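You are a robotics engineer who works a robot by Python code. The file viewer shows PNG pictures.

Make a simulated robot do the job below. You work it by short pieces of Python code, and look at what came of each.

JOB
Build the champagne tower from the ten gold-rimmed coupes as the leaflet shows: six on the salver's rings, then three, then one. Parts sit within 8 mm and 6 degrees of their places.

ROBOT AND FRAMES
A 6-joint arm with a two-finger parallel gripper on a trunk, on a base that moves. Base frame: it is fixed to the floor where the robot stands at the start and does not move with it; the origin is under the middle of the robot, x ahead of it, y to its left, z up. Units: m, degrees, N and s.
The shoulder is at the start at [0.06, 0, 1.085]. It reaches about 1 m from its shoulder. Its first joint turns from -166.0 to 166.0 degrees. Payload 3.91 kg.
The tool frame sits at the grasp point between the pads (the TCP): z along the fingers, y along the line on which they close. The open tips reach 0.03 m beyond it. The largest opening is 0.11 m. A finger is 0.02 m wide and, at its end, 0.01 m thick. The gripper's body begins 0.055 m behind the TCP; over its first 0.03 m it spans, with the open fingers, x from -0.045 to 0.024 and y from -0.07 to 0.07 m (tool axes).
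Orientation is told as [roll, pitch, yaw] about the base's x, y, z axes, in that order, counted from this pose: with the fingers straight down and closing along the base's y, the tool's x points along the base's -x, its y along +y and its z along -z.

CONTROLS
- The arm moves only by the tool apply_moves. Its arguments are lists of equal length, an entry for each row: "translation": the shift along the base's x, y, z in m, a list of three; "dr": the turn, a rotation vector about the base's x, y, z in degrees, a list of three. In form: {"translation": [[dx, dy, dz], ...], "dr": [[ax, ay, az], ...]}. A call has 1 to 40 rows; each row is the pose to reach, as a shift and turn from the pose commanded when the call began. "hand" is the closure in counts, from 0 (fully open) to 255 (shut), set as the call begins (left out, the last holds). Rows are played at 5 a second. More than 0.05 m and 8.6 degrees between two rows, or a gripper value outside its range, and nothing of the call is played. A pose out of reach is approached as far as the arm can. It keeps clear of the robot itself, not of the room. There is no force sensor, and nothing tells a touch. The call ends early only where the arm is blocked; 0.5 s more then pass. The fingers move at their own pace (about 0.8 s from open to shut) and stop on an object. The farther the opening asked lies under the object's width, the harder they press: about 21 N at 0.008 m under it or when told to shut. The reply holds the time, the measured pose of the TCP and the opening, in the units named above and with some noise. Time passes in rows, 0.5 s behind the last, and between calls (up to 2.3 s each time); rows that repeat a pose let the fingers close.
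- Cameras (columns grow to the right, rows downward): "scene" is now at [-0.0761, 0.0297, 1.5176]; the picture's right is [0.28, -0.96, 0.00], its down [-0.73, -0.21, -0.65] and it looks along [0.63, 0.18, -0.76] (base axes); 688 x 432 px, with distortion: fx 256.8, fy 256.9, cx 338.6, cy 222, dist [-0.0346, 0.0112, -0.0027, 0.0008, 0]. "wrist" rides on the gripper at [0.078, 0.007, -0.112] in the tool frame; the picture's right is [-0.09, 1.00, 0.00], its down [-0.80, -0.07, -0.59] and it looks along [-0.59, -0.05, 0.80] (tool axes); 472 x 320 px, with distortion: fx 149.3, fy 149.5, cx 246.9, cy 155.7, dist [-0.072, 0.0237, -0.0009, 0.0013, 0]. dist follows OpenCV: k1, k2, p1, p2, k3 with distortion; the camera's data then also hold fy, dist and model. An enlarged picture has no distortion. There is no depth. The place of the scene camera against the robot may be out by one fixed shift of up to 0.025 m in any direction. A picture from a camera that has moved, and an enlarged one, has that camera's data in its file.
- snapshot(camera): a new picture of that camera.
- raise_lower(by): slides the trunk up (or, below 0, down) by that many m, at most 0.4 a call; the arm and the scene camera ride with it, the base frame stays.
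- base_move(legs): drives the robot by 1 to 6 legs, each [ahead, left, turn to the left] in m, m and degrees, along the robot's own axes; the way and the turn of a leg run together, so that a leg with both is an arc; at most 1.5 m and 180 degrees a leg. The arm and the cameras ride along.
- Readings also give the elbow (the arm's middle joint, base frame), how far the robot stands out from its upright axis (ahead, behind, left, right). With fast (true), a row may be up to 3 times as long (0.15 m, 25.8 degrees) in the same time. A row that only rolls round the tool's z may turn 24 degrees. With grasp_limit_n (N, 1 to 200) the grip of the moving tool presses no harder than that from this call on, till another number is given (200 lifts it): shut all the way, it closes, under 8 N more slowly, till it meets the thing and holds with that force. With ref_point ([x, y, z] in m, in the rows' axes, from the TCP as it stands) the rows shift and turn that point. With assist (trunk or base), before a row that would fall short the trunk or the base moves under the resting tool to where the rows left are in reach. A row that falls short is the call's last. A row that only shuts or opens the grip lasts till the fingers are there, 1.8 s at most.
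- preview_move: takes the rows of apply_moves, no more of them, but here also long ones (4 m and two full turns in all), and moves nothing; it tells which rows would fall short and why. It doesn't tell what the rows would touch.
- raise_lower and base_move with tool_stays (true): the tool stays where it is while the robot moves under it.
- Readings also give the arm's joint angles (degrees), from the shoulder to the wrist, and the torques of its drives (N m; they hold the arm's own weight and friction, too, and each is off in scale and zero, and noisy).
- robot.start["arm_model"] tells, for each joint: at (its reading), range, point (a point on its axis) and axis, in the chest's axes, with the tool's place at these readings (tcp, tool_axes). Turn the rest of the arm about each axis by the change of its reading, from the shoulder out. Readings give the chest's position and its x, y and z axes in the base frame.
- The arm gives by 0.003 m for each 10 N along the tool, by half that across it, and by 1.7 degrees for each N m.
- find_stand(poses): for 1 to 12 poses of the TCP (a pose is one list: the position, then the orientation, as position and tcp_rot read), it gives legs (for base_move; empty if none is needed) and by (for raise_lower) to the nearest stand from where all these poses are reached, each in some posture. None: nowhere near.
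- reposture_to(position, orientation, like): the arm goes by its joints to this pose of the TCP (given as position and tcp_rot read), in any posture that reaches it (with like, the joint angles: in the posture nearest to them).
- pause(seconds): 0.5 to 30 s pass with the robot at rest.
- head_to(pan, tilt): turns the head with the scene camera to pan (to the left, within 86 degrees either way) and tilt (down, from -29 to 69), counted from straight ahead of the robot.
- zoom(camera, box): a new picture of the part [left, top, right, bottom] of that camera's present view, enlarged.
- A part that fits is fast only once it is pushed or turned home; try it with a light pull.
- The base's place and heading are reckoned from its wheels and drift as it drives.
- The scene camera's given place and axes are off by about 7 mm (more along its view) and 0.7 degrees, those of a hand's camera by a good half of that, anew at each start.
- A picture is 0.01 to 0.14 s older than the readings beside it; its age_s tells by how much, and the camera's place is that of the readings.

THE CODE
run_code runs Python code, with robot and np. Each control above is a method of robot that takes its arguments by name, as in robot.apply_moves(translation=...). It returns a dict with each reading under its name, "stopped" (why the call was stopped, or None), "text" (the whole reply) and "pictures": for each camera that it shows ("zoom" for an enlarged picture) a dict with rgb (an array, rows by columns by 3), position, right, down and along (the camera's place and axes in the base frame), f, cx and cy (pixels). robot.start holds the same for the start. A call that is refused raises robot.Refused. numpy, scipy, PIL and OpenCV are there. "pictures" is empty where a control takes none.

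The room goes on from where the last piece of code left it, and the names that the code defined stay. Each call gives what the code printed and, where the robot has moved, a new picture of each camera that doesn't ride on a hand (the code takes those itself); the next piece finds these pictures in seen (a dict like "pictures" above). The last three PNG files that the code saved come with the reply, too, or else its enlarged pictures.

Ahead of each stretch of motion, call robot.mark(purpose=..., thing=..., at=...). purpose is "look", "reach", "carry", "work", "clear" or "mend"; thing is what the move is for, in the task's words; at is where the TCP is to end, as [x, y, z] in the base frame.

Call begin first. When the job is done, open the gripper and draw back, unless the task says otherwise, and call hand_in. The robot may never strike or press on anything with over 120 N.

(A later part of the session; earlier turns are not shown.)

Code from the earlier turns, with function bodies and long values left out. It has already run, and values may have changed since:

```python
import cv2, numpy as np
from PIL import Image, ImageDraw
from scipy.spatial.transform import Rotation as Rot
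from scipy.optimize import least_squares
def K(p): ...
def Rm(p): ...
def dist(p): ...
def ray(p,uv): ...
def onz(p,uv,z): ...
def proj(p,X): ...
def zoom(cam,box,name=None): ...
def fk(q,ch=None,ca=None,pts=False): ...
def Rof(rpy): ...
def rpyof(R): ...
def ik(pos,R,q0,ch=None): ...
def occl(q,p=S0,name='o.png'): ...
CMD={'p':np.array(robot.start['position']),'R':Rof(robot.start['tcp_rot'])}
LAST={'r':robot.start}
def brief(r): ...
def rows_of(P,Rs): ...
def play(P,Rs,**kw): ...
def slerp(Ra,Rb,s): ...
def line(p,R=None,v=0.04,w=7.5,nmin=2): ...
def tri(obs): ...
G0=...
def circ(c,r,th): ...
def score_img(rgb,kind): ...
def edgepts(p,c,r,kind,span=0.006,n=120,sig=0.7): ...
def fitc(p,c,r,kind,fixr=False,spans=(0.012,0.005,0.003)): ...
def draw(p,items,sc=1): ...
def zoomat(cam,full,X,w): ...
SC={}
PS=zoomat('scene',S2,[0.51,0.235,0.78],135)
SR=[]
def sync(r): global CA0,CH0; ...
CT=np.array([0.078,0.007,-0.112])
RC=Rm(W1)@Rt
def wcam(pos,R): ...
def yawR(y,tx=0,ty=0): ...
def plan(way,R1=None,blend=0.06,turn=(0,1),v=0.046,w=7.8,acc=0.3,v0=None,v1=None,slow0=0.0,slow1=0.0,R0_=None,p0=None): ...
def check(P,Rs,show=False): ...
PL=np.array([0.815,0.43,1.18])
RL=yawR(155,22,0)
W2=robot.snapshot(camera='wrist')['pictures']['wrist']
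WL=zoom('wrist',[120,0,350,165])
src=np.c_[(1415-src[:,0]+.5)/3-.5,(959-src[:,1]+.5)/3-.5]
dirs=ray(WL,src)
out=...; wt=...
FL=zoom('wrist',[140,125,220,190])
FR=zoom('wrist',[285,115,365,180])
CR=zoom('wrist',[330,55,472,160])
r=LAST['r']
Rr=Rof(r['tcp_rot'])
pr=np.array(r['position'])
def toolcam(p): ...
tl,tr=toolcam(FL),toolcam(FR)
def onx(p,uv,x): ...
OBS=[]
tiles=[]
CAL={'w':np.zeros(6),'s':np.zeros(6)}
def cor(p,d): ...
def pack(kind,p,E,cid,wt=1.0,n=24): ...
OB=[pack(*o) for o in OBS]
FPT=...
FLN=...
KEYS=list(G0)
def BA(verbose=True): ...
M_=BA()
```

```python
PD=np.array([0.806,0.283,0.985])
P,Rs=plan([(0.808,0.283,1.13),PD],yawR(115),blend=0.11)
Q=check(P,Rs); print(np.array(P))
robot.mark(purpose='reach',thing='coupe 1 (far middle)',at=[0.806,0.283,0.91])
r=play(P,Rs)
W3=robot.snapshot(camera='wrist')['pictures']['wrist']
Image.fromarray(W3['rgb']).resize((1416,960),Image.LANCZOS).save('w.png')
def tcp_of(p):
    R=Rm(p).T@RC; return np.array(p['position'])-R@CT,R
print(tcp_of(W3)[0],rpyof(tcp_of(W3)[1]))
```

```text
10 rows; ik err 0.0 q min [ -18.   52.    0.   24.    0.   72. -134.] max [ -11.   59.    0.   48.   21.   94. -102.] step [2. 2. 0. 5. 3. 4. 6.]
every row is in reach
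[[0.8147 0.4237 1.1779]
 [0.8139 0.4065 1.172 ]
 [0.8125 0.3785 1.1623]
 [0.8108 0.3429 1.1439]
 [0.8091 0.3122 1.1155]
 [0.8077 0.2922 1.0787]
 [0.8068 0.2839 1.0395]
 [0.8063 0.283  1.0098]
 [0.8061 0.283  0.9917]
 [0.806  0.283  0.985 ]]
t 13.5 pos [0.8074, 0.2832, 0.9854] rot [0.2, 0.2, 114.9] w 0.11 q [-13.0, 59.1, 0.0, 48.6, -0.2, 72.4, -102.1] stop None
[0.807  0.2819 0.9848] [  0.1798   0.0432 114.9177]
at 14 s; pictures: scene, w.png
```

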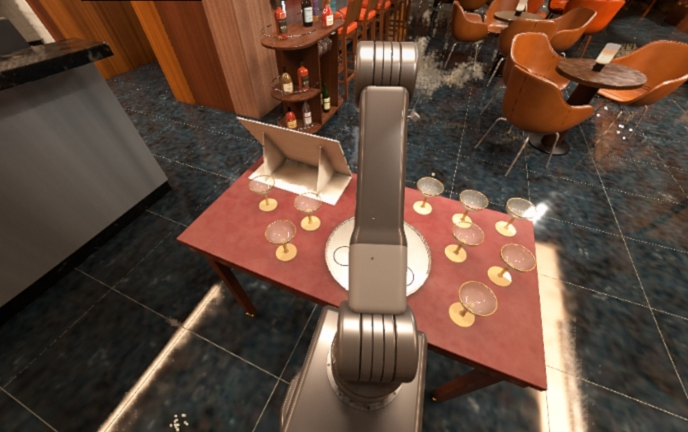

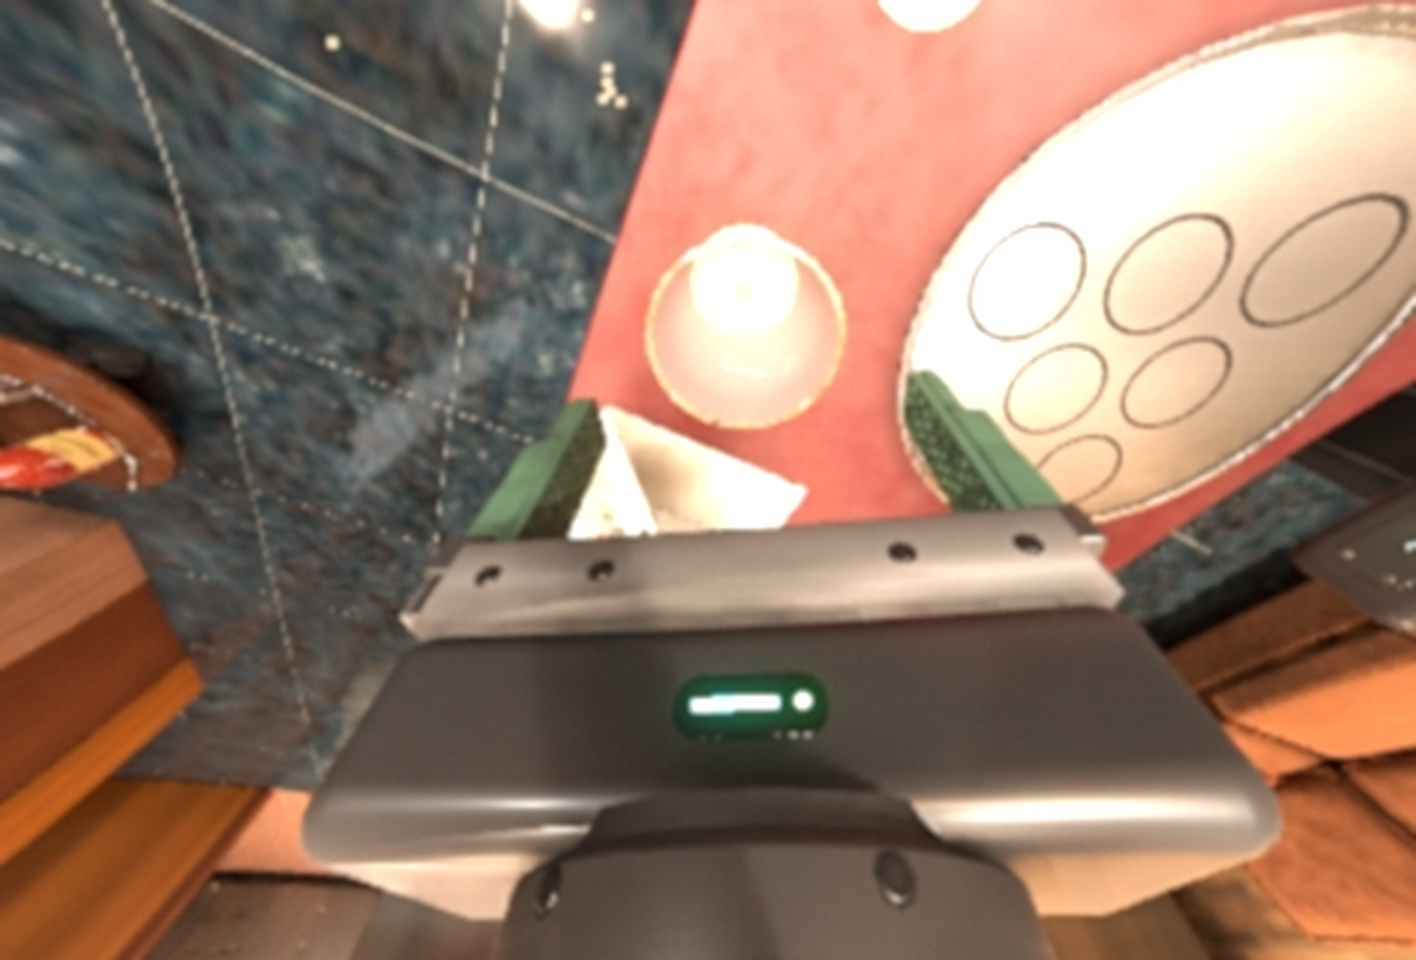

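```python
def wz(X,w,full): 
    p=zoomat('wrist',cor(full,CAL['w']),X,w); return p,cor(p,CAL['w'])
g=M_['g']; zf=g[0]; 
p,pc=wz([*M_['G']['D'],zf+g[2]],120,W3); PD3=p
c,rr,E,e=fitc(pc,[*M_['G']['D'],zf+g[2]],g[3],'gold'); print(c,rr,len(E),e)
c2,rf,Ef,e=fitc(pc,[*M_['G']['D'],zf],g[4],'foot',spans=(0.006,0.003)); print(c2,rf,len(Ef),e)
a=draw(p,[(E,(0,255,0)),(Ef,(0,0,255))],2)
pr_=zoom('wrist',[312,60,472,168]); Es=[]
for i in (0,1,3,4,5):
    c,rr,E2,e=fitc(cor(pr_,CAL['w']),[*M_['RG'][i],zf+g[1]],g[5],'dark'); print(i,c[:2]-M_['RG'][i],rr,len(E2),e); Es.append((i,E2))
b=draw(pr_,[(E2,(0,255,0)) for i,E2 in Es],2)
Image.fromarray(np.hstack([a,b])).save('z1.png')
Image.fromarray(p['rgb']).resize((1416,960),Image.LANCZOS).save('z2.png')
```

```text
[0.8095 0.28   0.8999] 0.0437282361295837 116 0.00040238738497832286
[0.8093 0.2795 0.7899] 0.03523586099935679 77 0.00020516308967246928
0 [ 0.0063 -0.0034] 0.03671219863659954 120 0.00011371811930904364
1 [ 0.0058 -0.005 ] 0.03670181501679351 120 7.726683600037281e-05
3 [ 0.005  -0.0037] 0.036734713658942805 120 7.121022172245992e-05
4 [ 0.0045 -0.0053] 0.036704199661017484 120 3.498165524318066e-05
5 [ 0.0037 -0.0041] 0.03668472754808662 120 8.163724575267594e-05
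at 14 s; pictures: z1.png, z2.png
```

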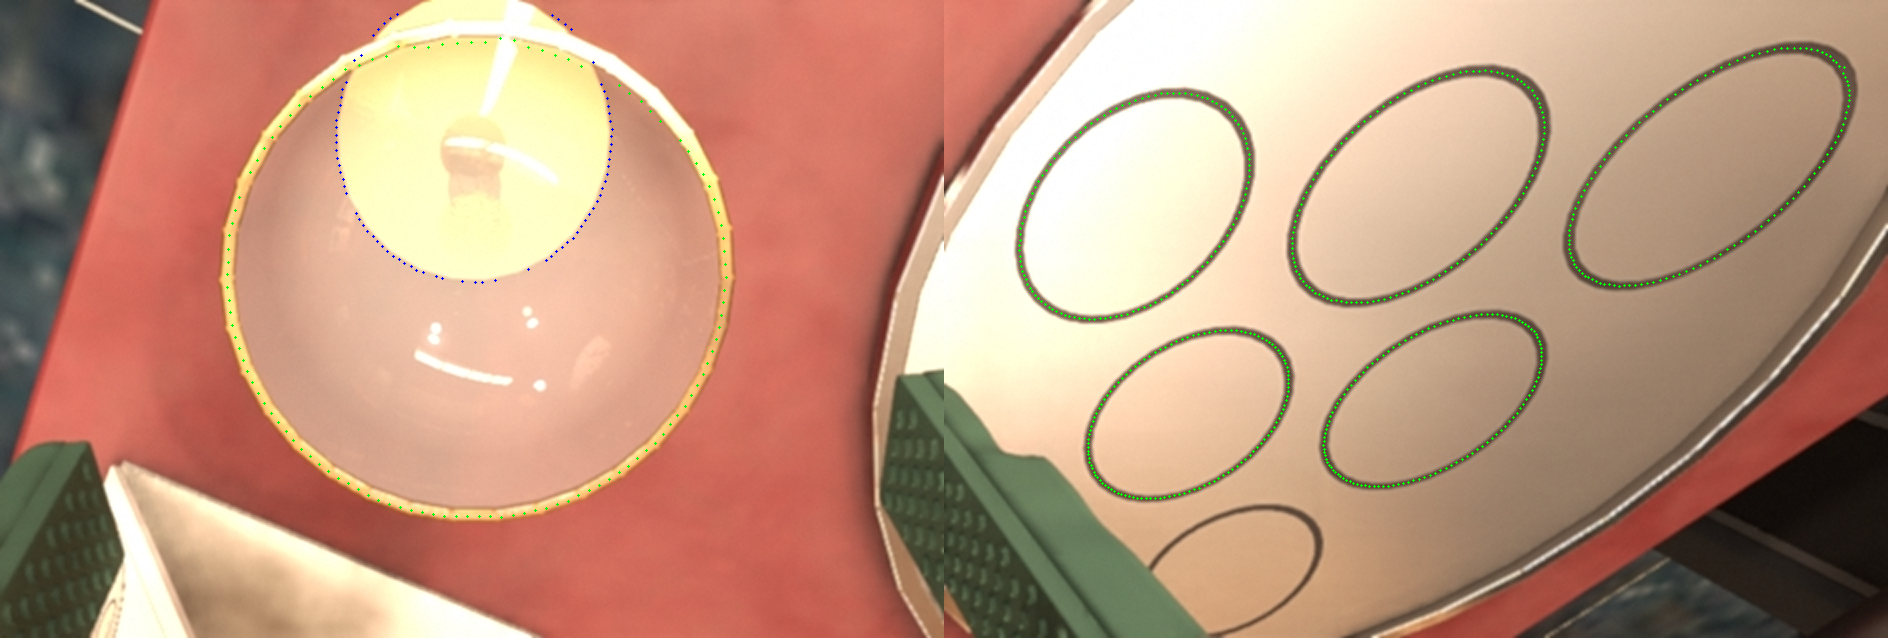

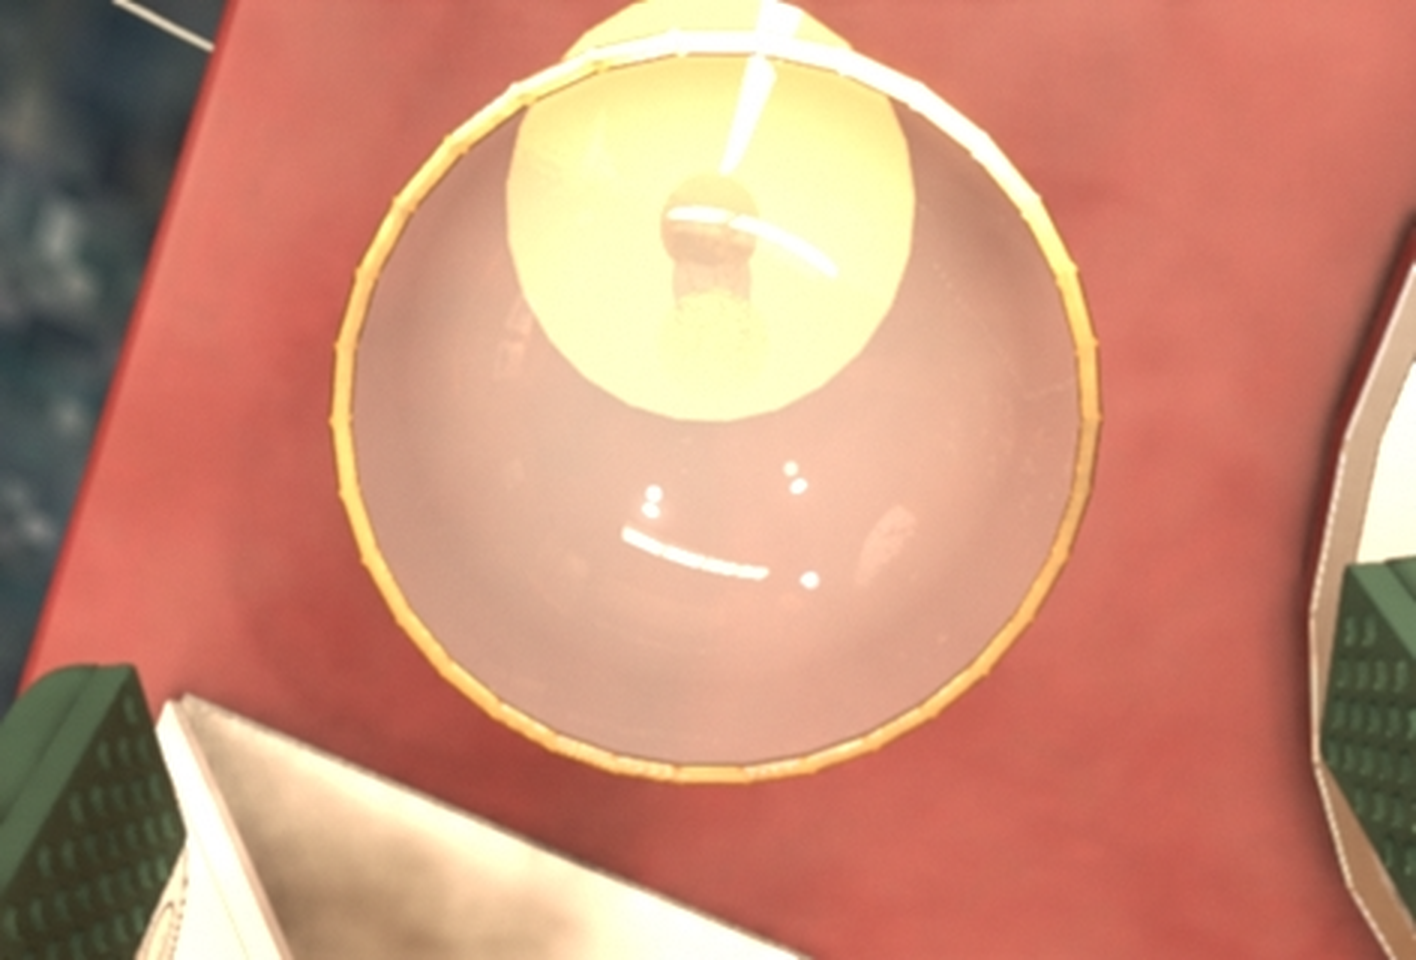

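```python
def score_img(rgb,kind):
    a=rgb.astype(float); R,G,B=a[...,0],a[...,1],a[...,2]
    if kind in('gold','foot'): return (G-B)/(R+G+B+30)*300+0.15*(R-B)
    if kind=='dark': return -(R+G+B)/3
    if kind=='bright': return 0.75*G+0.5*R-0.35*B
OB=[o for o in OB if not(o['cid'][0]=='rim')]
tiles=[]
for k in KEYS:
    p=SC[k]['p']; cr,rr,Er,er=fitc(p,SC[k]['rim'],0.0467,'bright',spans=(0.005,0.003)); print(k,cr-SC[k]['rim'],round(rr,4),len(Er),round(er,5))
    OB.append(pack('s',p,Er,('rim',k))); tiles.append(draw(p,[(Er,(0,255,0))])[30:300,170:520])
Image.fromarray(np.vstack([np.hstack(tiles[:5]),np.hstack(tiles[5:])])).save('z1.png')
c,rr,E,e=fitc(cor(PD3,CAL['w']),[*M_['G']['D'],zf+g[2]],g[3],'bright'); print(c,rr,len(E),e)
Image.fromarray(draw(PD3,[(E,(0,255,0)),(Ef,(0,0,255))],2)).save('z2.png')
OB.append(pack('w',PD3,E,('rim','D'),2)); OB.append(pack('w',PD3,Ef,('foot','D'),1.5))
for i,E2 in Es: OB.append(pack('w',pr_,E2,('ring',i)))
M_=BA()
```

```text
A [0.0035 0.0016 0.    ] 0.0481 96 0.00029
B [0.0012 0.0003 0.    ] 0.0463 71 0.00029
C [0.0005 0.0002 0.    ] 0.0463 120 0.00021
D [ 0.0015 -0.      0.    ] 0.0462 118 0.00025
E [ 0.0013 -0.0004  0.    ] 0.0463 118 0.0002
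F [ 0.0012 -0.0006  0.    ] 0.0462 116 0.00018
G [ 0.0017 -0.0015  0.    ] 0.0462 118 0.0002
H [ 0.0005 -0.001   0.    ] 0.0463 90 0.00023
I [ 0.0008 -0.0005  0.    ] 0.0464 120 0.00016
J [0.0001 0.0002 0.    ] 0.0464 120 0.00014
[0.8097 0.2789 0.8999] 0.04393691861848262 106 0.0001370391792960073
wrist mm [-3.127   0.016  -0.9522] deg [-0.0034  0.3017  0.0214] sd [0.3814 0.6143 1.4409] [0.0777 0.1207 0.1149]
scene mm [6.0191 4.272  1.1071] deg [-0.0752 -0.1281  0.0016]
zfoot,dz ring,h,r rim,r foot,r ring,finger [0.7771 0.0042 0.1138 0.0462 0.037  0.0382 0.0092 0.0553 0.0298] sd [0.0024 0.0003 0.0005 0.0002 0.0002 0.0002 0.0002 0.0004 0.0009]
views [[ 0.2517  0.3186  0.0115]
 [ 0.0088 -0.383  -0.1405]] [[-0.0043  0.0554 -0.0572]
 [-0.0105 -0.0446  0.1449]]
w ('ring', 0) rms mm 0.09
w ('ring', 1) rms mm 0.07
w ('ring', 2) rms mm 0.08
w ('ring', 3) rms mm 0.1
w ('ring', 4) rms mm 0.06
w ('ring', 5) rms mm 0.09
w ('rim', 'D') rms mm 0.11
w ('foot', 'D') rms mm 0.28
w ('ring', 0) rms mm 0.13
w ('ring', 1) rms mm 0.08
w ('ring', 3) rms mm 0.07
w ('ring', 4) rms mm 0.04
w ('ring', 5) rms mm 0.09
tip px [ 1.5967 -1.1945]
tip px [0.2389 0.7016]
tip px [0.047  1.1021]
tip px [-0.1282  0.1393]
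edge px 3.5
edge px 1.1
edge px 2.0
edge px -1.2
{'A': [0.6216, 0.6913], 'B': [0.5768, 0.4938], 'C': [0.4308, 0.5297], 'D': [0.8084, 0.2825], 'E': [0.776, 0.0932], 'F': [0.7477, -0.0578], 'G': [0.751, -0.2156], 'H': [0.5859, -0.0329], 'I': [0.5323, -0.1707], 'J': [0.3683, -0.0487]} [0.0017 0.002 ]
[[0.4473 0.1376]
 [0.4582 0.2342]
 [0.4691 0.3308]
 [0.5363 0.1764]
 [0.5472 0.2729]
 [0.6253 0.2151]]
at 14 s; pictures: z1.png, z2.png
```

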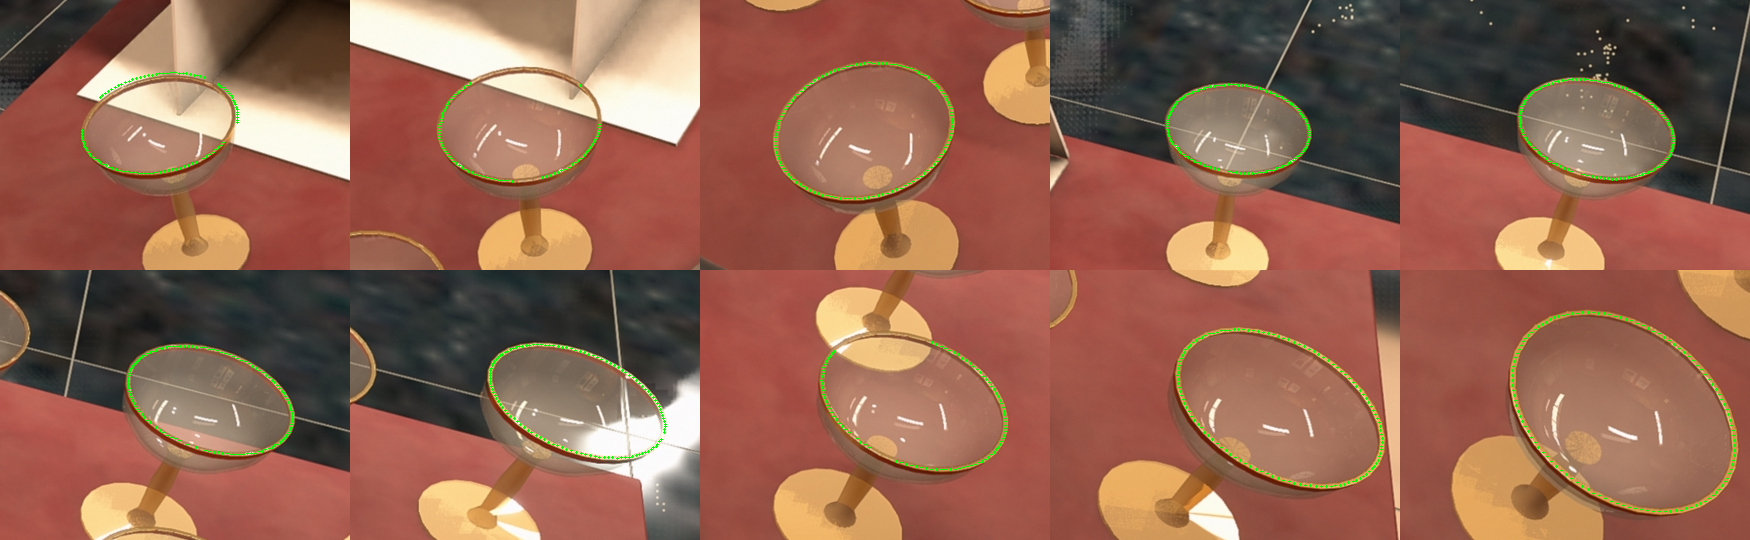

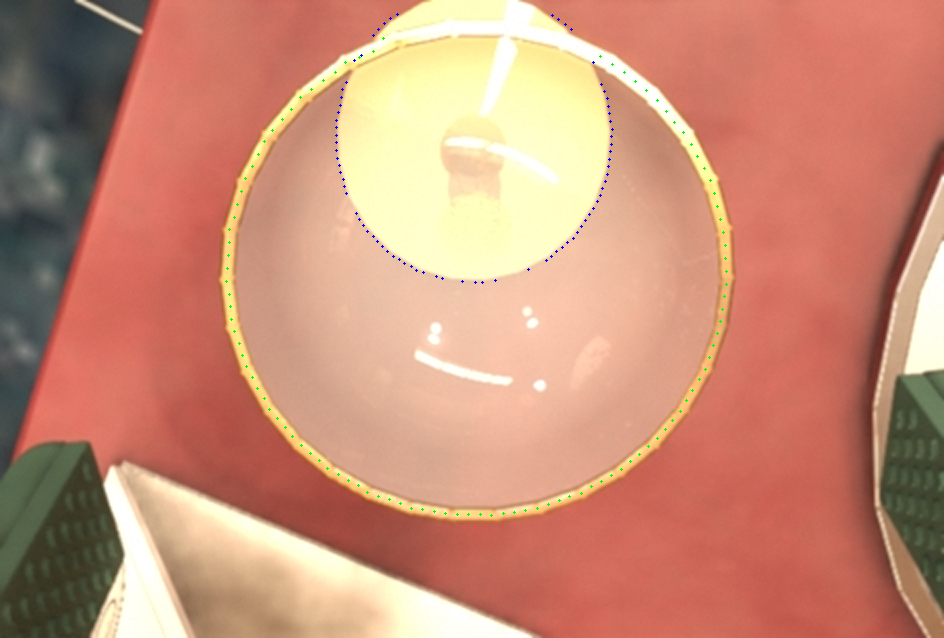

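```python
OB=[o for o in OB if not(o['cid']==('rim','A') and o['kind']=='s')]
def wsnap(): return robot.snapshot(camera='wrist')['pictures']['wrist']
def vert(target,full,R=None,slow=0.0,v1=0.012,**kw):
    """straight down to target (in the measured frame); the sideways part is done in the upper half"""
    t,_=tcp_of(full); goal=CMD['p']+np.array(target)-t
    mid=goal.copy(); mid[2]=CMD['p'][2]+(goal[2]-CMD['p'][2])*0.4
    P,Rs=plan([mid,goal],R,blend=0.02,v1=v1,slow1=slow,acc=0.2,turn=(0,0.5))
    return play(P,Rs,**kw)
ZRIM=0.891; DEP=0.014
robot.mark(purpose='reach',thing='coupe 1 (far middle)',at=[*M_['G']['D'].round(4).tolist(),ZRIM+DEP])
r=vert([*M_['G']['D'],ZRIM+DEP],W3)
W4=wsnap(); print(tcp_of(W4)[0],rpyof(tcp_of(W4)[1]),CMD['p'])
p=zoom('wrist',[150,45,350,181]); pc=cor(p,CAL['w'])
c,rr,E,e=fitc(pc,[*M_['G']['D'],ZRIM],0.0462,'bright',spans=(0.005,0.003)); print(c,rr,len(E),e)
c2,rf,Ef,e=fitc(pc,[*M_['G']['D'],0.7771],0.037,'foot',spans=(0.005,0.003)); print(c2,rf,len(Ef),e)
Image.fromarray(draw(p,[(E,(0,255,0)),(Ef,(0,0,255))],2)).save('z1.png')
```

```text
t 15.1 pos [0.8071, 0.2835, 0.9044] rot [0.2, 0.1, 114.9] w 0.11 q [-13.0, 64.9, 0.0, 50.8, -0.2, 64.4, -102.0] stop None
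[0.8061 0.283  0.9055] [  0.1808  -0.0078 114.7974] [0.8074 0.2836 0.9052]
[0.8076 0.2842 0.891 ] 0.04686457104969518 95 0.00018008853307089308
[0.8079 0.2838 0.7771] 0.03726357467648365 97 0.0002579366025672722
at 15 s; pictures: scene, z1.png
```

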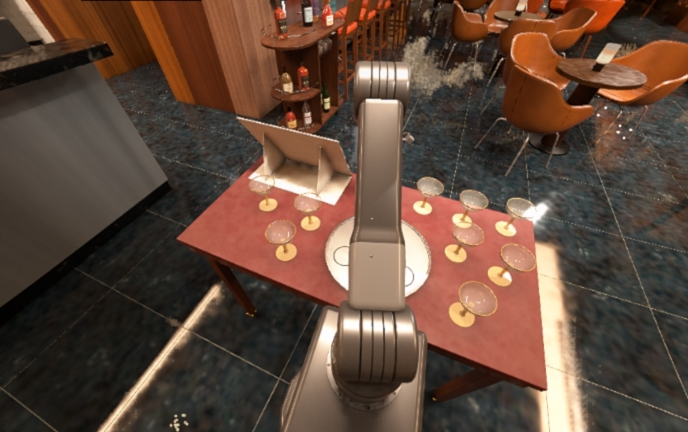

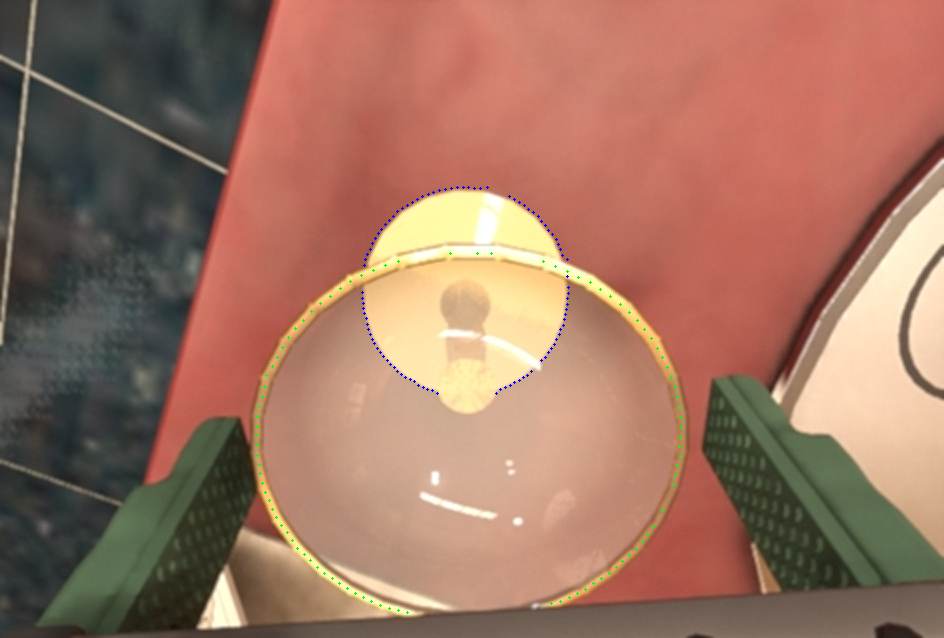

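```python
OB.append(pack('w',p,E,('rim','D'),2)); OB.append(pack('w',p,Ef,('foot','D'),1.5))
M_=BA(False); g=M_['g']
def relc(p,E,r,z0):
    """centre (tool frame) of a level circle of radius r from its edge points"""
    q=cor(toolcam(p),CAL['w'])
    def f(x): return np.linalg.norm(onz(q,E,x[2])[:,:2]-x[:2],axis=1)-r
    s=least_squares(f,[0,0,z0],loss='soft_l1',f_scale=0.0003); return s.x
rimT=relc(p,E,g[3],0.014); footT=relc(p,Ef,g[4],0.128); print('rim',rimT,'foot',footT)
def grip(rimT,xoff=0.0,N=12):
    d=CMD['R']@np.array([rimT[0]-xoff if abs(rimT[0]-xoff)>0.002 else 0,rimT[1] if abs(rimT[1])>0.0005 else 0,0])
    return play([CMD['p']+d]*4,[CMD['R']]*4,hand=255,grasp_limit_n=N)
r=grip(rimT)
W5=wsnap(); print(tcp_of(W5)[0],rpyof(tcp_of(W5)[1]),CMD['p'])
def inhand(full,show='z1.png',rim0=(0,0,0.013),foot0=None):
    p=zoom('wrist',[150,45,350,181]); q=cor(toolcam(p),CAL['w']); g=M_['g']
    c,rr,E,e=fitc(q,rim0,g[3],'bright',spans=(0.006,0.003)); a=relc(p,E,g[3],c[2])
    try:
        c2,rf,Ef,e2=fitc(q,[a[0],a[1],a[2]+g[2]] if foot0 is None else foot0,g[4],'foot',spans=(0.008,0.003)); b=relc(p,Ef,g[4],c2[2])
        X=onz(q,Ef,a[2]+g[2])[:,:2]; s=least_squares(lambda x:np.linalg.norm(X-x[:2],axis=1)-x[2],[*b[:2],g[4]],loss='soft_l1',f_scale=0.0003).x; b2=np.r_[s[:2],a[2]+g[2]]
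    except Exception as ex: print('foot fit failed',ex); Ef=np.zeros((0,2)); b=b2=None; s=[0,0,0]
    print('rim',a,len(E),'foot',b,b2,round(s[2],4),len(Ef))
    if show: Image.fromarray(draw(p,[(E,(0,255,0)),(Ef,(0,0,255))],2)).save(show)
    return a,b2,p,E,Ef
H5=inhand(W5)
```

```text
wrist mm [-3.2021  0.1349 -0.8612] deg [-0.0346  0.2747 -0.0149] sd [0.3538 0.6045 1.4178] [0.0708 0.1106 0.1117]
scene mm [8.1449 2.1792 3.8309] deg [-0.1047 -0.0424 -0.0827]
zfoot,dz ring,h,r rim,r foot,r ring,finger [0.7801 0.0039 0.113  0.0458 0.0368 0.038  0.0092 0.0552 0.0297] sd [0.0019 0.0003 0.0004 0.0002 0.0001 0.0001 0.0002 0.0004 0.0009]
views [[-0.0603 -0.4353  0.277 ]
 [ 0.1939  1.0631 -0.278 ]
 [ 0.1116 -0.3219 -0.0977]] [[-0.0229  0.0002 -0.0023]
 [ 0.0129  0.0454 -0.062 ]
 [-0.0039 -0.0389  0.1277]]
{'A': [0.6224, 0.6897], 'B': [0.5781, 0.4929], 'C': [0.4329, 0.5288], 'D': [0.8083, 0.2824], 'E': [0.7755, 0.0941], 'F': [0.7471, -0.0559], 'G': [0.7499, -0.2125], 'H': [0.5862, -0.0312], 'I': [0.5327, -0.168], 'J': [0.3699, -0.0469]} [0.0015 0.0017]
[[0.4489 0.1384]
 [0.4599 0.2346]
 [0.4709 0.3307]
 [0.5375 0.177 ]
 [0.5485 0.2731]
 [0.6262 0.2155]]
rim [ 0.0012 -0.0018  0.0118] foot [ 0.001  -0.0022  0.1254]
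t 16.7 pos [0.8088, 0.2837, 0.9074] rot [0.0, 0.2, 114.9] w 0.0937 q [-13.1, 65.0, 0.0, 50.5, -0.2, 64.3, -101.9] stop None
[0.8081 0.2842 0.9037] [  0.0273   0.0297 114.7292] [0.809  0.2844 0.9052]
rim [ 0.0017 -0.0003  0.0123] 95 foot [ 0.0016 -0.      0.1244] [ 0.0013 -0.      0.1254] 0.0369 96
at 17 s; pictures: scene, z1.png
```

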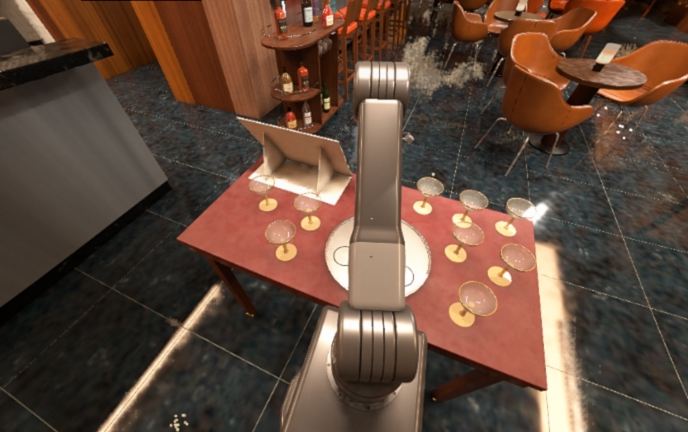

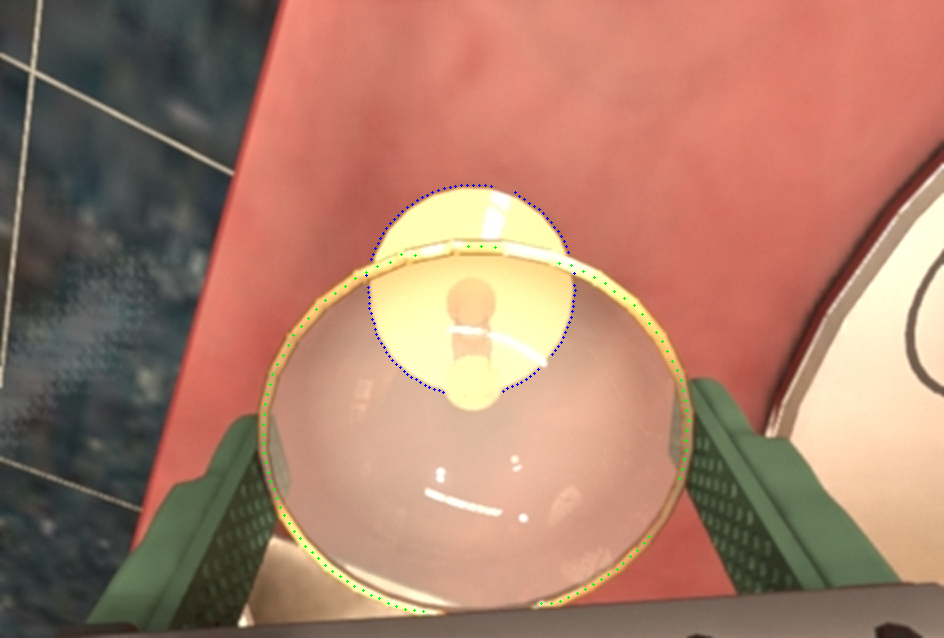

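```python
# the commanded pose is steadier than the noisy readings: hang the hand camera's views on it
def oncmd(p,pos=None,R=None):
    pos=CMD['p'] if pos is None else pos; R=CMD['R'] if R is None else R
    q=dict(p); q['position']=np.array(pos)+R@CT; q['right'],q['down'],q['along']=RC@R.T; return q
poses={tuple(np.round(W2['position'],4)):(PL,RL),tuple(np.round(W3['position'],4)):(PD,yawR(115)),tuple(np.round(W4['position'],4)):(np.array([0.8074,0.2836,0.9052]),yawR(115))}
for o in OB:
    if o['kind']=='w' and o['view'][1:] in poses:
        ps,R=poses[o['view'][1:]]; o['o']=ps+R@CT; o['M']=RC@R.T
M_=BA(False); g=M_['g']
HGL=0.1155
PROF=np.array([(0,0),(0.037,0),(0.037,0.002),(0.007,0.008),(0.006,0.064)]+[(max(0.006,0.0474*np.sin(t)),HGL-0.004-0.047*np.cos(t)) for t in np.linspace(0.2,np.pi/2,12)]+[(0.0474,HGL),(0,HGL)])
def sdf(X,base):
    q=np.c_[np.linalg.norm(X[:,:2]-base[:2],axis=1),X[:,2]-base[2]]
    a,b=PROF[:-1],PROF[1:]; ab=b-a
    t=np.clip(((q[:,None]-a)*ab).sum(2)/(ab**2).sum(1),0,1); d=np.linalg.norm(q[:,None]-a-t[...,None]*ab,axis=2).min(1)
    ins=(q[:,1]>0)&(q[:,1]<HGL)&(q[:,0]<np.interp(q[:,1],PROF[1:-1,1],PROF[1:-1,0]))
    return np.where(ins,-d,d)
th_=np.linspace(0,2*np.pi,60,endpoint=False)
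GPTS=np.vstack([circ((0,0,z),r_,th_) for r_,z in PROF[1:-1]]+[circ((0,0,0),r_,th_) for r_ in (0.01,0.02,0.03)])
def box(lo,hi,n): return np.stack(np.meshgrid(*[np.linspace(a,b,k) for a,b,k in zip(lo,hi,n)]),-1).reshape(-1,3)
def handpts(w):
    F=[]
    for s in (1,-1):
        F.append(box((-.01,w/2,0.002),(.01,w/2+.01,0.03),(5,3,15))*[1,s,1]); F.append(box((-.01,w/2,-0.055),(.01,w/2+.015,0.002),(3,3,12))*[1,s,1])
    return np.vstack(F+[box((-.045,-.075,-.13),(.03,.075,-.055),(6,10,4)),box((.03,-.03,-.14),(.1,.04,-.085),(4,4,3))])
ZTAB=g[0]-0.0008
WORLD={k:np.r_[v,ZTAB] for k,v in M_['G'].items()}
def clear(P,Rs,held=None,w=0.11,skip=()):
    P=[CMD['p']]+list(P); Rs=[CMD['R']]+list(Rs); HP=handpts(w); res={}
    for i in range(len(P)-1):
        for s in (0.33,0.67,1.0):
            p=P[i]+(P[i+1]-P[i])*s; R=slerp(Rs[i],Rs[i+1],s)
            sets=[('hand',HP@R.T+p)]
            if held is not None: sets.append(('glass',GPTS+p+R@held))
            for k,b in WORLD.items():
                if k in skip or np.linalg.norm(b[:2]-p[:2])>0.22: continue
                for nm,X in sets:
                    d=sdf(X,b).min()
                    if d<res.get((nm,k),(9,))[0]: res[(nm,k)]=(round(float(d),4),i+1)
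    print('clearance',sorted(res.items(),key=lambda kv:kv[1][0])[:5])
RG=M_['RG']; CEN=RG.mean(0); TG=CEN+(RG-CEN)*1.013
ZSAL=g[0]+g[1]; print('table',ZTAB,'salver',ZSAL,TG)
HELD=np.array([H5[1][0],H5[1][1],CMD['p'][2]-ZTAB]); print(HELD)
R1=yawR(84); goal=np.r_[TG[2],ZSAL+0.03]-R1@HELD
up=CMD['p']+[0,0,0.06]
P,Rs=plan([up,goal+[0.03,0,0.02],goal],R1,blend=[0.045,0.05],acc=0.2,v0=0.012,turn=(0.1,0.95)); Q=check(P,Rs); clear(P,Rs,HELD,0.094,skip='D'); print(np.array(P))
```

```text
wrist mm [-3.7592  0.2965 -0.8964] deg [-0.0628  0.0785 -0.0873] sd [0.3558 0.6128 1.4168] [0.0706 0.1122 0.1098]
scene mm [7.8597 3.4909 0.3058] deg [-0.1016  0.0347  0.0126]
zfoot,dz ring,h,r rim,r foot,r ring,finger [0.7787 0.0039 0.1135 0.0461 0.037  0.0381 0.0092 0.0552 0.0295] sd [0.002  0.0003 0.0004 0.0002 0.0001 0.0001 0.0002 0.0004 0.001 ]
views [[ 0.721  -0.0758  0.6727]
 [-0.6398  0.5104 -0.4875]
 [ 0.2195 -0.2648 -0.2006]] [[ 0.0072 -0.038  -0.0022]
 [-0.018   0.0923 -0.0534]
 [-0.0025 -0.0666  0.0645]]
{'A': [0.6208, 0.6924], 'B': [0.5767, 0.4946], 'C': [0.4308, 0.5304], 'D': [0.8084, 0.2837], 'E': [0.7759, 0.0946], 'F': [0.7476, -0.0562], 'G': [0.7508, -0.2135], 'H': [0.586, -0.0317], 'I': [0.5326, -0.1692], 'J': [0.3688, -0.048]} [0.0015 0.0017]
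[[0.4478 0.1383]
 [0.4586 0.2349]
 [0.4694 0.3315]
 [0.5367 0.1772]
 [0.5475 0.2738]
 [0.6256 0.2161]]
table 0.7779110393763404 salver 0.7825954146858025 [[0.4469 0.1372]
 [0.4578 0.235 ]
 [0.4688 0.3329]
 [0.537  0.1766]
 [0.5479 0.2744]
 [0.627  0.216 ]]
[ 0.0013 -0.      0.1273]
14 rows; ik err 0.0 q min [ -33.   33.    0.   49.    0.   34. -102.] max [-13.  65.   0. 113.   0.  68. -52.] step [3. 4. 0. 9. 0. 5. 8.]
every row is in reach
clearance [(('glass', 'B'), (0.0876, 10)), (('glass', 'E'), (0.0969, 1)), (('hand', 'E'), (0.1077, 1)), (('glass', 'C'), (0.1095, 14)), (('hand', 'B'), (0.1152, 12))]
[[0.809  0.2844 0.9102]
 [0.8089 0.2844 0.9235]
 [0.8043 0.2851 0.9445]
 [0.7821 0.2887 0.9625]
 [0.7445 0.2947 0.9641]
 [0.7015 0.3016 0.9633]
 [0.6584 0.3085 0.9626]
 [0.6153 0.3155 0.9619]
 [0.5723 0.3224 0.9611]
 [0.5346 0.3283 0.9601]
 [0.5054 0.332  0.9555]
 [0.485  0.3336 0.9486]
 [0.4732 0.3341 0.9426]
 [0.4689 0.3341 0.9399]]
at 17 s; pictures: scene
```

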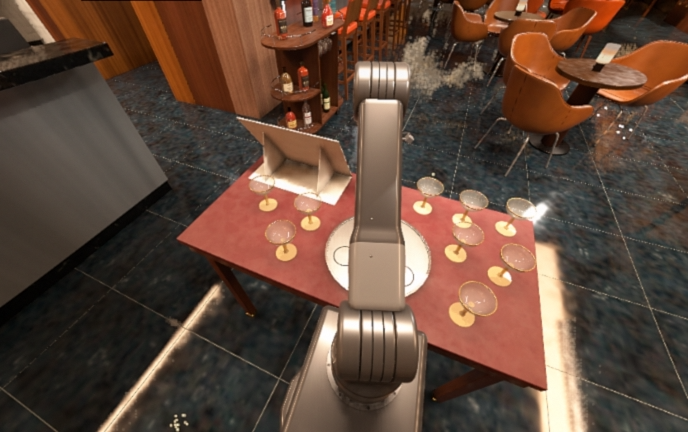

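```python
robot.mark(purpose='carry',thing='coupe 1 to the left ring of the long row',at=(goal-[0,0,0.03]).round(4).tolist())
r=play(P,Rs)
W6=wsnap(); print(tcp_of(W6)[0]-CMD['p'],np.array(r['position'])-CMD['p'],rpyof(tcp_of(W6)[1]),r['chest position'],r['trunk travel left (down, up)'])
H6=inhand(W6)
p=zoom('wrist',[130,0,400,183]); Image.fromarray(p['rgb']).resize((1416,960),Image.LANCZOS).save('z2.png')
Image.fromarray(W6['rgb']).resize((944,640),Image.LANCZOS).save('w.png')
```

```text
t 19.9 pos [0.4688, 0.3336, 0.9388] rot [0.0, 0.2, 83.8] w 0.0934 q [-32.8, 33.2, 0.0, 113.0, -0.2, 33.8, -51.1] stop None
[-0.001  -0.0012 -0.0004] [-0.0001 -0.0005 -0.0011] [-0.062   0.0644 83.7295] [0.0766, 0.1989, 1.085] [-0.5, 0.04]
rim [ 0.001  -0.0002  0.013 ] 85 foot [-0.0014  0.0004  0.1338] [0.001  0.0005 0.1266] 0.0359 101
at 20 s; pictures: scene, z1.png, z2.png, w.png
```

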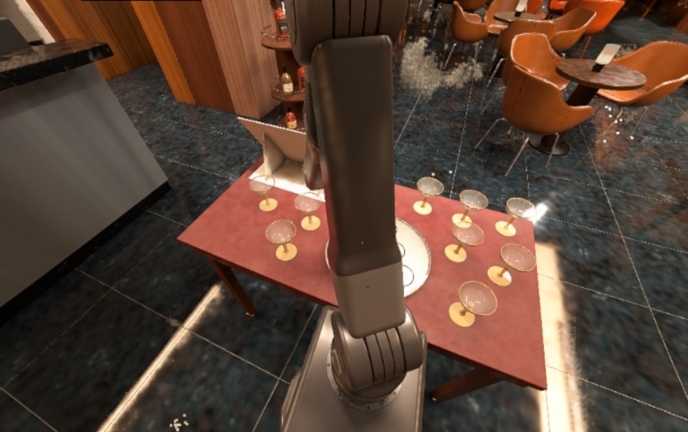

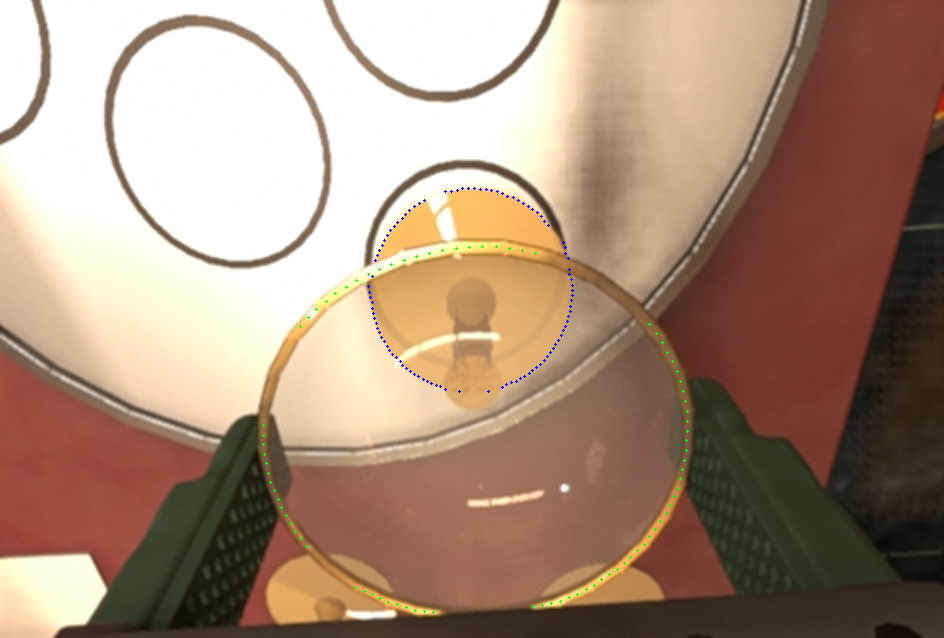

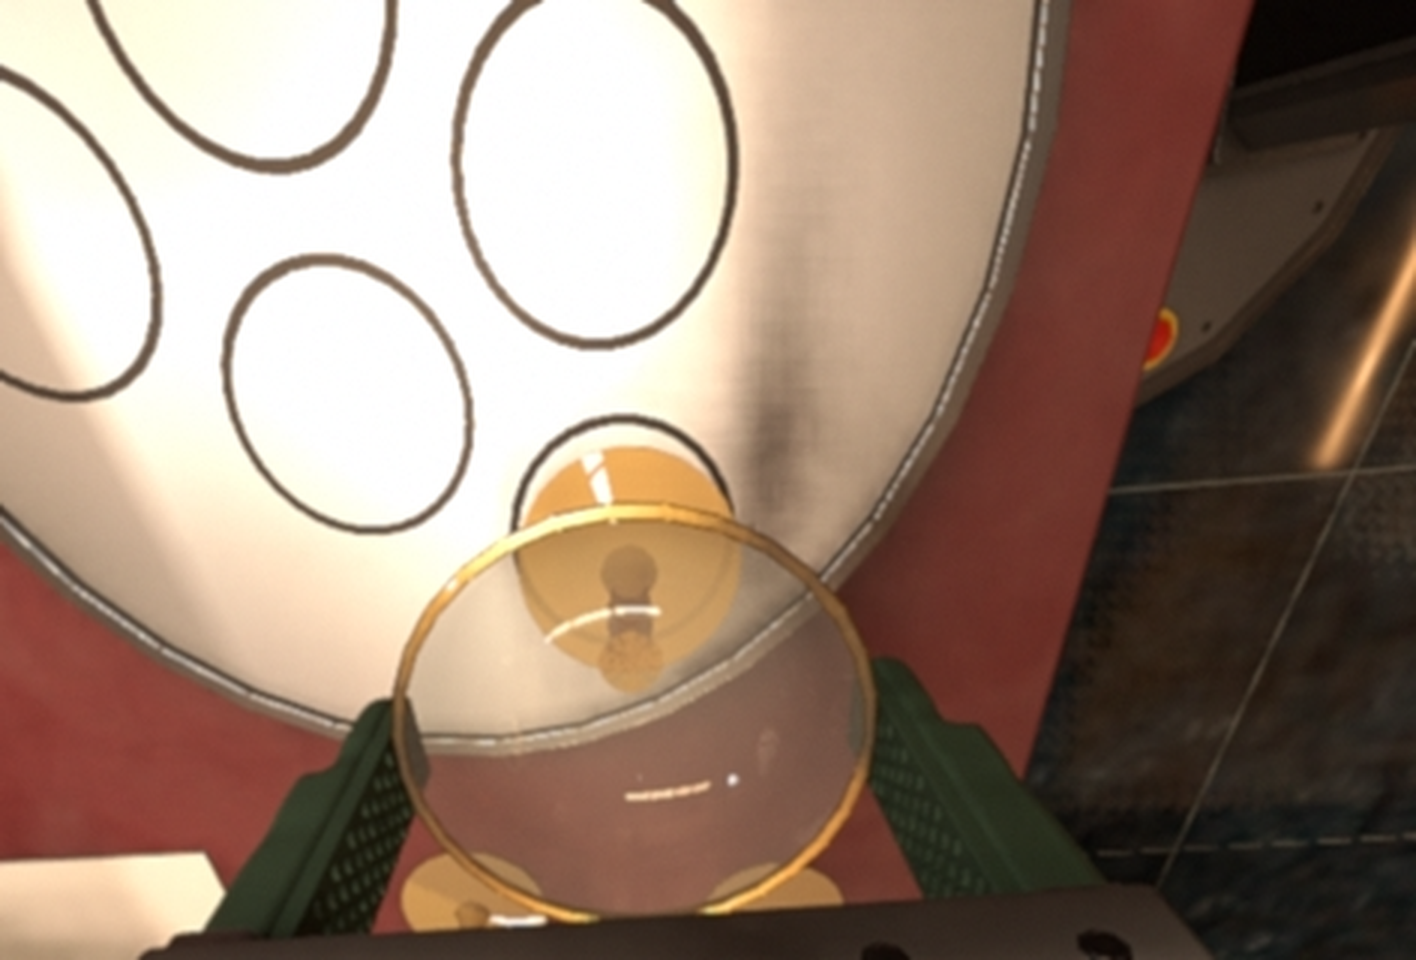

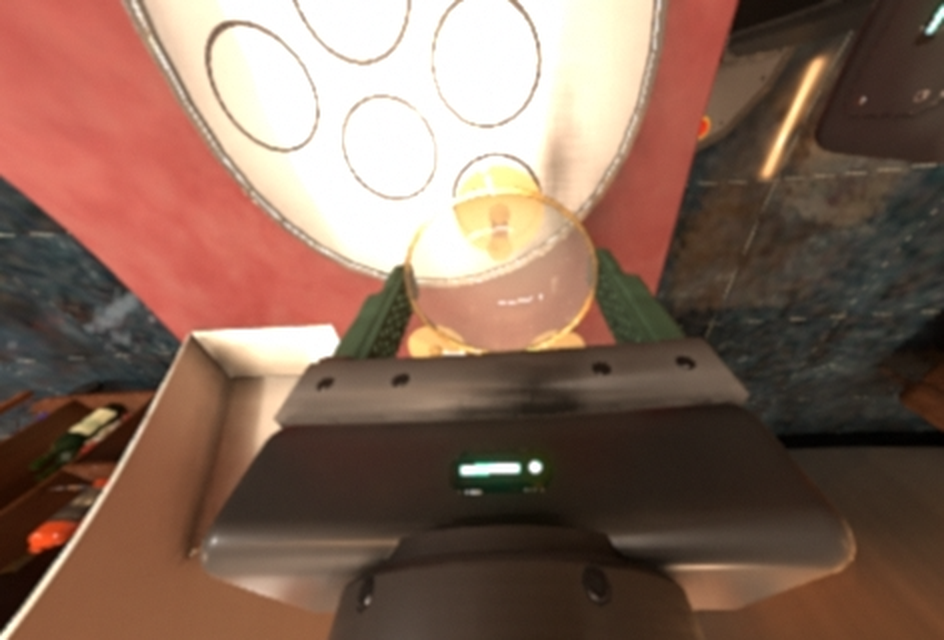

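```python
print(relc(H5[2],H5[3],g[3],0.013),relc(H6[2],H6[3],g[3],0.013))
def rings(box,ids,add=True,show='z2.png'):
    p=oncmd(zoom('wrist',box)); pc=cor(p,CAL['w']); g=M_['g']; Es=[]; D=[]
    for i in ids:
        try:
            c,rr,E2,e=fitc(pc,[*M_['RG'][i],g[0]+g[1]],g[5],'dark',spans=(0.006,0.003)); print('ring',i,(c[:2]-M_['RG'][i])*1e3,round(rr,5),len(E2),round(e,5)); Es.append((i,E2)); D.append(c[:2]-M_['RG'][i])
            if add: OB.append(pack('w',p,E2,('ring',i)))
        except Exception as ex: print('ring',i,'failed')
    if show: Image.fromarray(draw(p,[(E2,(0,255,0)) for i,E2 in Es],2)).save(show)
    return p,Es,np.array(D)
RR6=rings([95,0,285,129],[1,2,3,4,5])
M_=BA(False); g=M_['g']
```

```text
[ 0.0012 -0.0003  0.0128] [ 0.001  -0.0002  0.013 ]
ring 1 [0.9417 0.9382] 0.0382 100 5e-05
ring 2 [0.749  0.9962] 0.03828 92 0.0002
ring 3 [1.1428 1.1973] 0.03813 52 4e-05
ring 4 [0.9399 1.1973] 0.03812 120 7e-05
ring 5 [0.9399 1.288 ] 0.03815 120 0.00015
wrist mm [-3.4757  0.4083 -1.417 ] deg [-0.0724  0.1806 -0.1603] sd [0.2894 0.5913 1.357 ] [0.0615 0.0825 0.0838]
scene mm [7.1664 2.3058 1.9349] deg [-0.1051 -0.025  -0.0466]
zfoot,dz ring,h,r rim,r foot,r ring,finger [0.7799 0.0039 0.1133 0.046  0.0369 0.0381 0.0092 0.0553 0.0295] sd [0.0014 0.0003 0.0003 0.0001 0.0001 0.0001 0.0002 0.0004 0.0009]
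views [[ 0.0652 -0.2005 -0.0538]
 [ 0.6368  0.1104  0.6267]
 [-0.8108  0.617  -0.4888]
 [ 0.2844 -0.3813 -0.1828]] [[-0.0242  0.0728 -0.0352]
 [ 0.0223 -0.0445 -0.0087]
 [-0.0018  0.0531 -0.0514]
 [-0.0137 -0.0976  0.0902]]
{'A': [0.6219, 0.6916], 'B': [0.5776, 0.4944], 'C': [0.4321, 0.5302], 'D': [0.8086, 0.2835], 'E': [0.7758, 0.0948], 'F': [0.7474, -0.0556], 'G': [0.7504, -0.2126], 'H': [0.5862, -0.0309], 'I': [0.5327, -0.1681], 'J': [0.3694, -0.0468]} [0.0009 0.001 ]
[[0.4484 0.139 ]
 [0.4593 0.2353]
 [0.4703 0.3317]
 [0.5372 0.1777]
 [0.5482 0.274 ]
 [0.626  0.2164]]
at 20 s; pictures: z2.png
```

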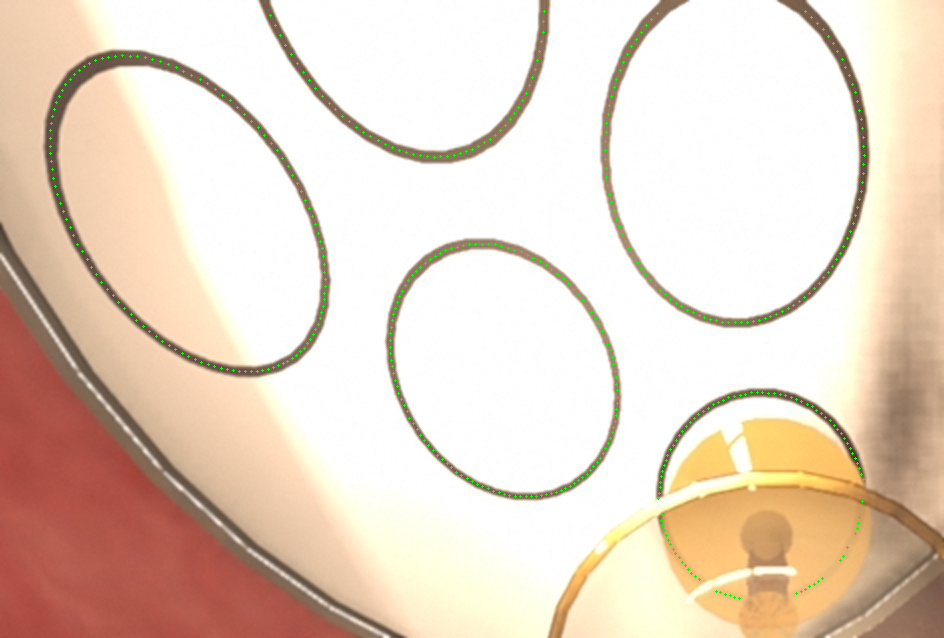

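```python
RG=M_['RG']; CEN=RG.mean(0); TG=CEN+(RG-CEN)*1.012
ZTAB=g[0]-0.0008; ZSAL=g[0]+g[1]
WORLD={k:np.r_[v,ZTAB] for k,v in M_['G'].items()}
rim6=relc(H6[2],H6[3],g[3],0.013); print(rim6)
HELD=np.array([rim6[0],0.0,0.9052-ZTAB])
def down(goal,v1=0.006,slow=0.002,**kw):
    goal=np.array(goal,float); mid=goal.copy(); mid[2]=CMD['p'][2]+(goal[2]-CMD['p'][2])*0.4
    P,Rs=plan([mid,goal],None,blend=0.02,v1=v1,slow1=slow,acc=0.15)
    return play(P,Rs,**kw)
goal=np.r_[TG[2],ZSAL]-CMD['R']@HELD; print(goal,CMD['p'])
r=down(goal); print(r['joint torques'])
Ha=inhand(None,'z1.png')
```

```text
[ 0.0014 -0.0001  0.0123]
[0.4699 0.3343 0.9099] [0.4689 0.3341 0.9399]
t 21.4 pos [0.4695, 0.3341, 0.9108] rot [0.0, 0.2, 83.8] w 0.0934 q [-32.7, 37.7, 0.0, 113.5, -0.3, 28.9, -51.1] stop None
[-1.14, -14.68, 0.55, -4.47, -0.71, -0.2, -0.04]
rim [ 0.0014 -0.0001  0.0124] 90 foot [-0.001   0.0004  0.1323] [0.0011 0.0005 0.1257] 0.0359 98
at 21 s; pictures: scene, z1.png
```

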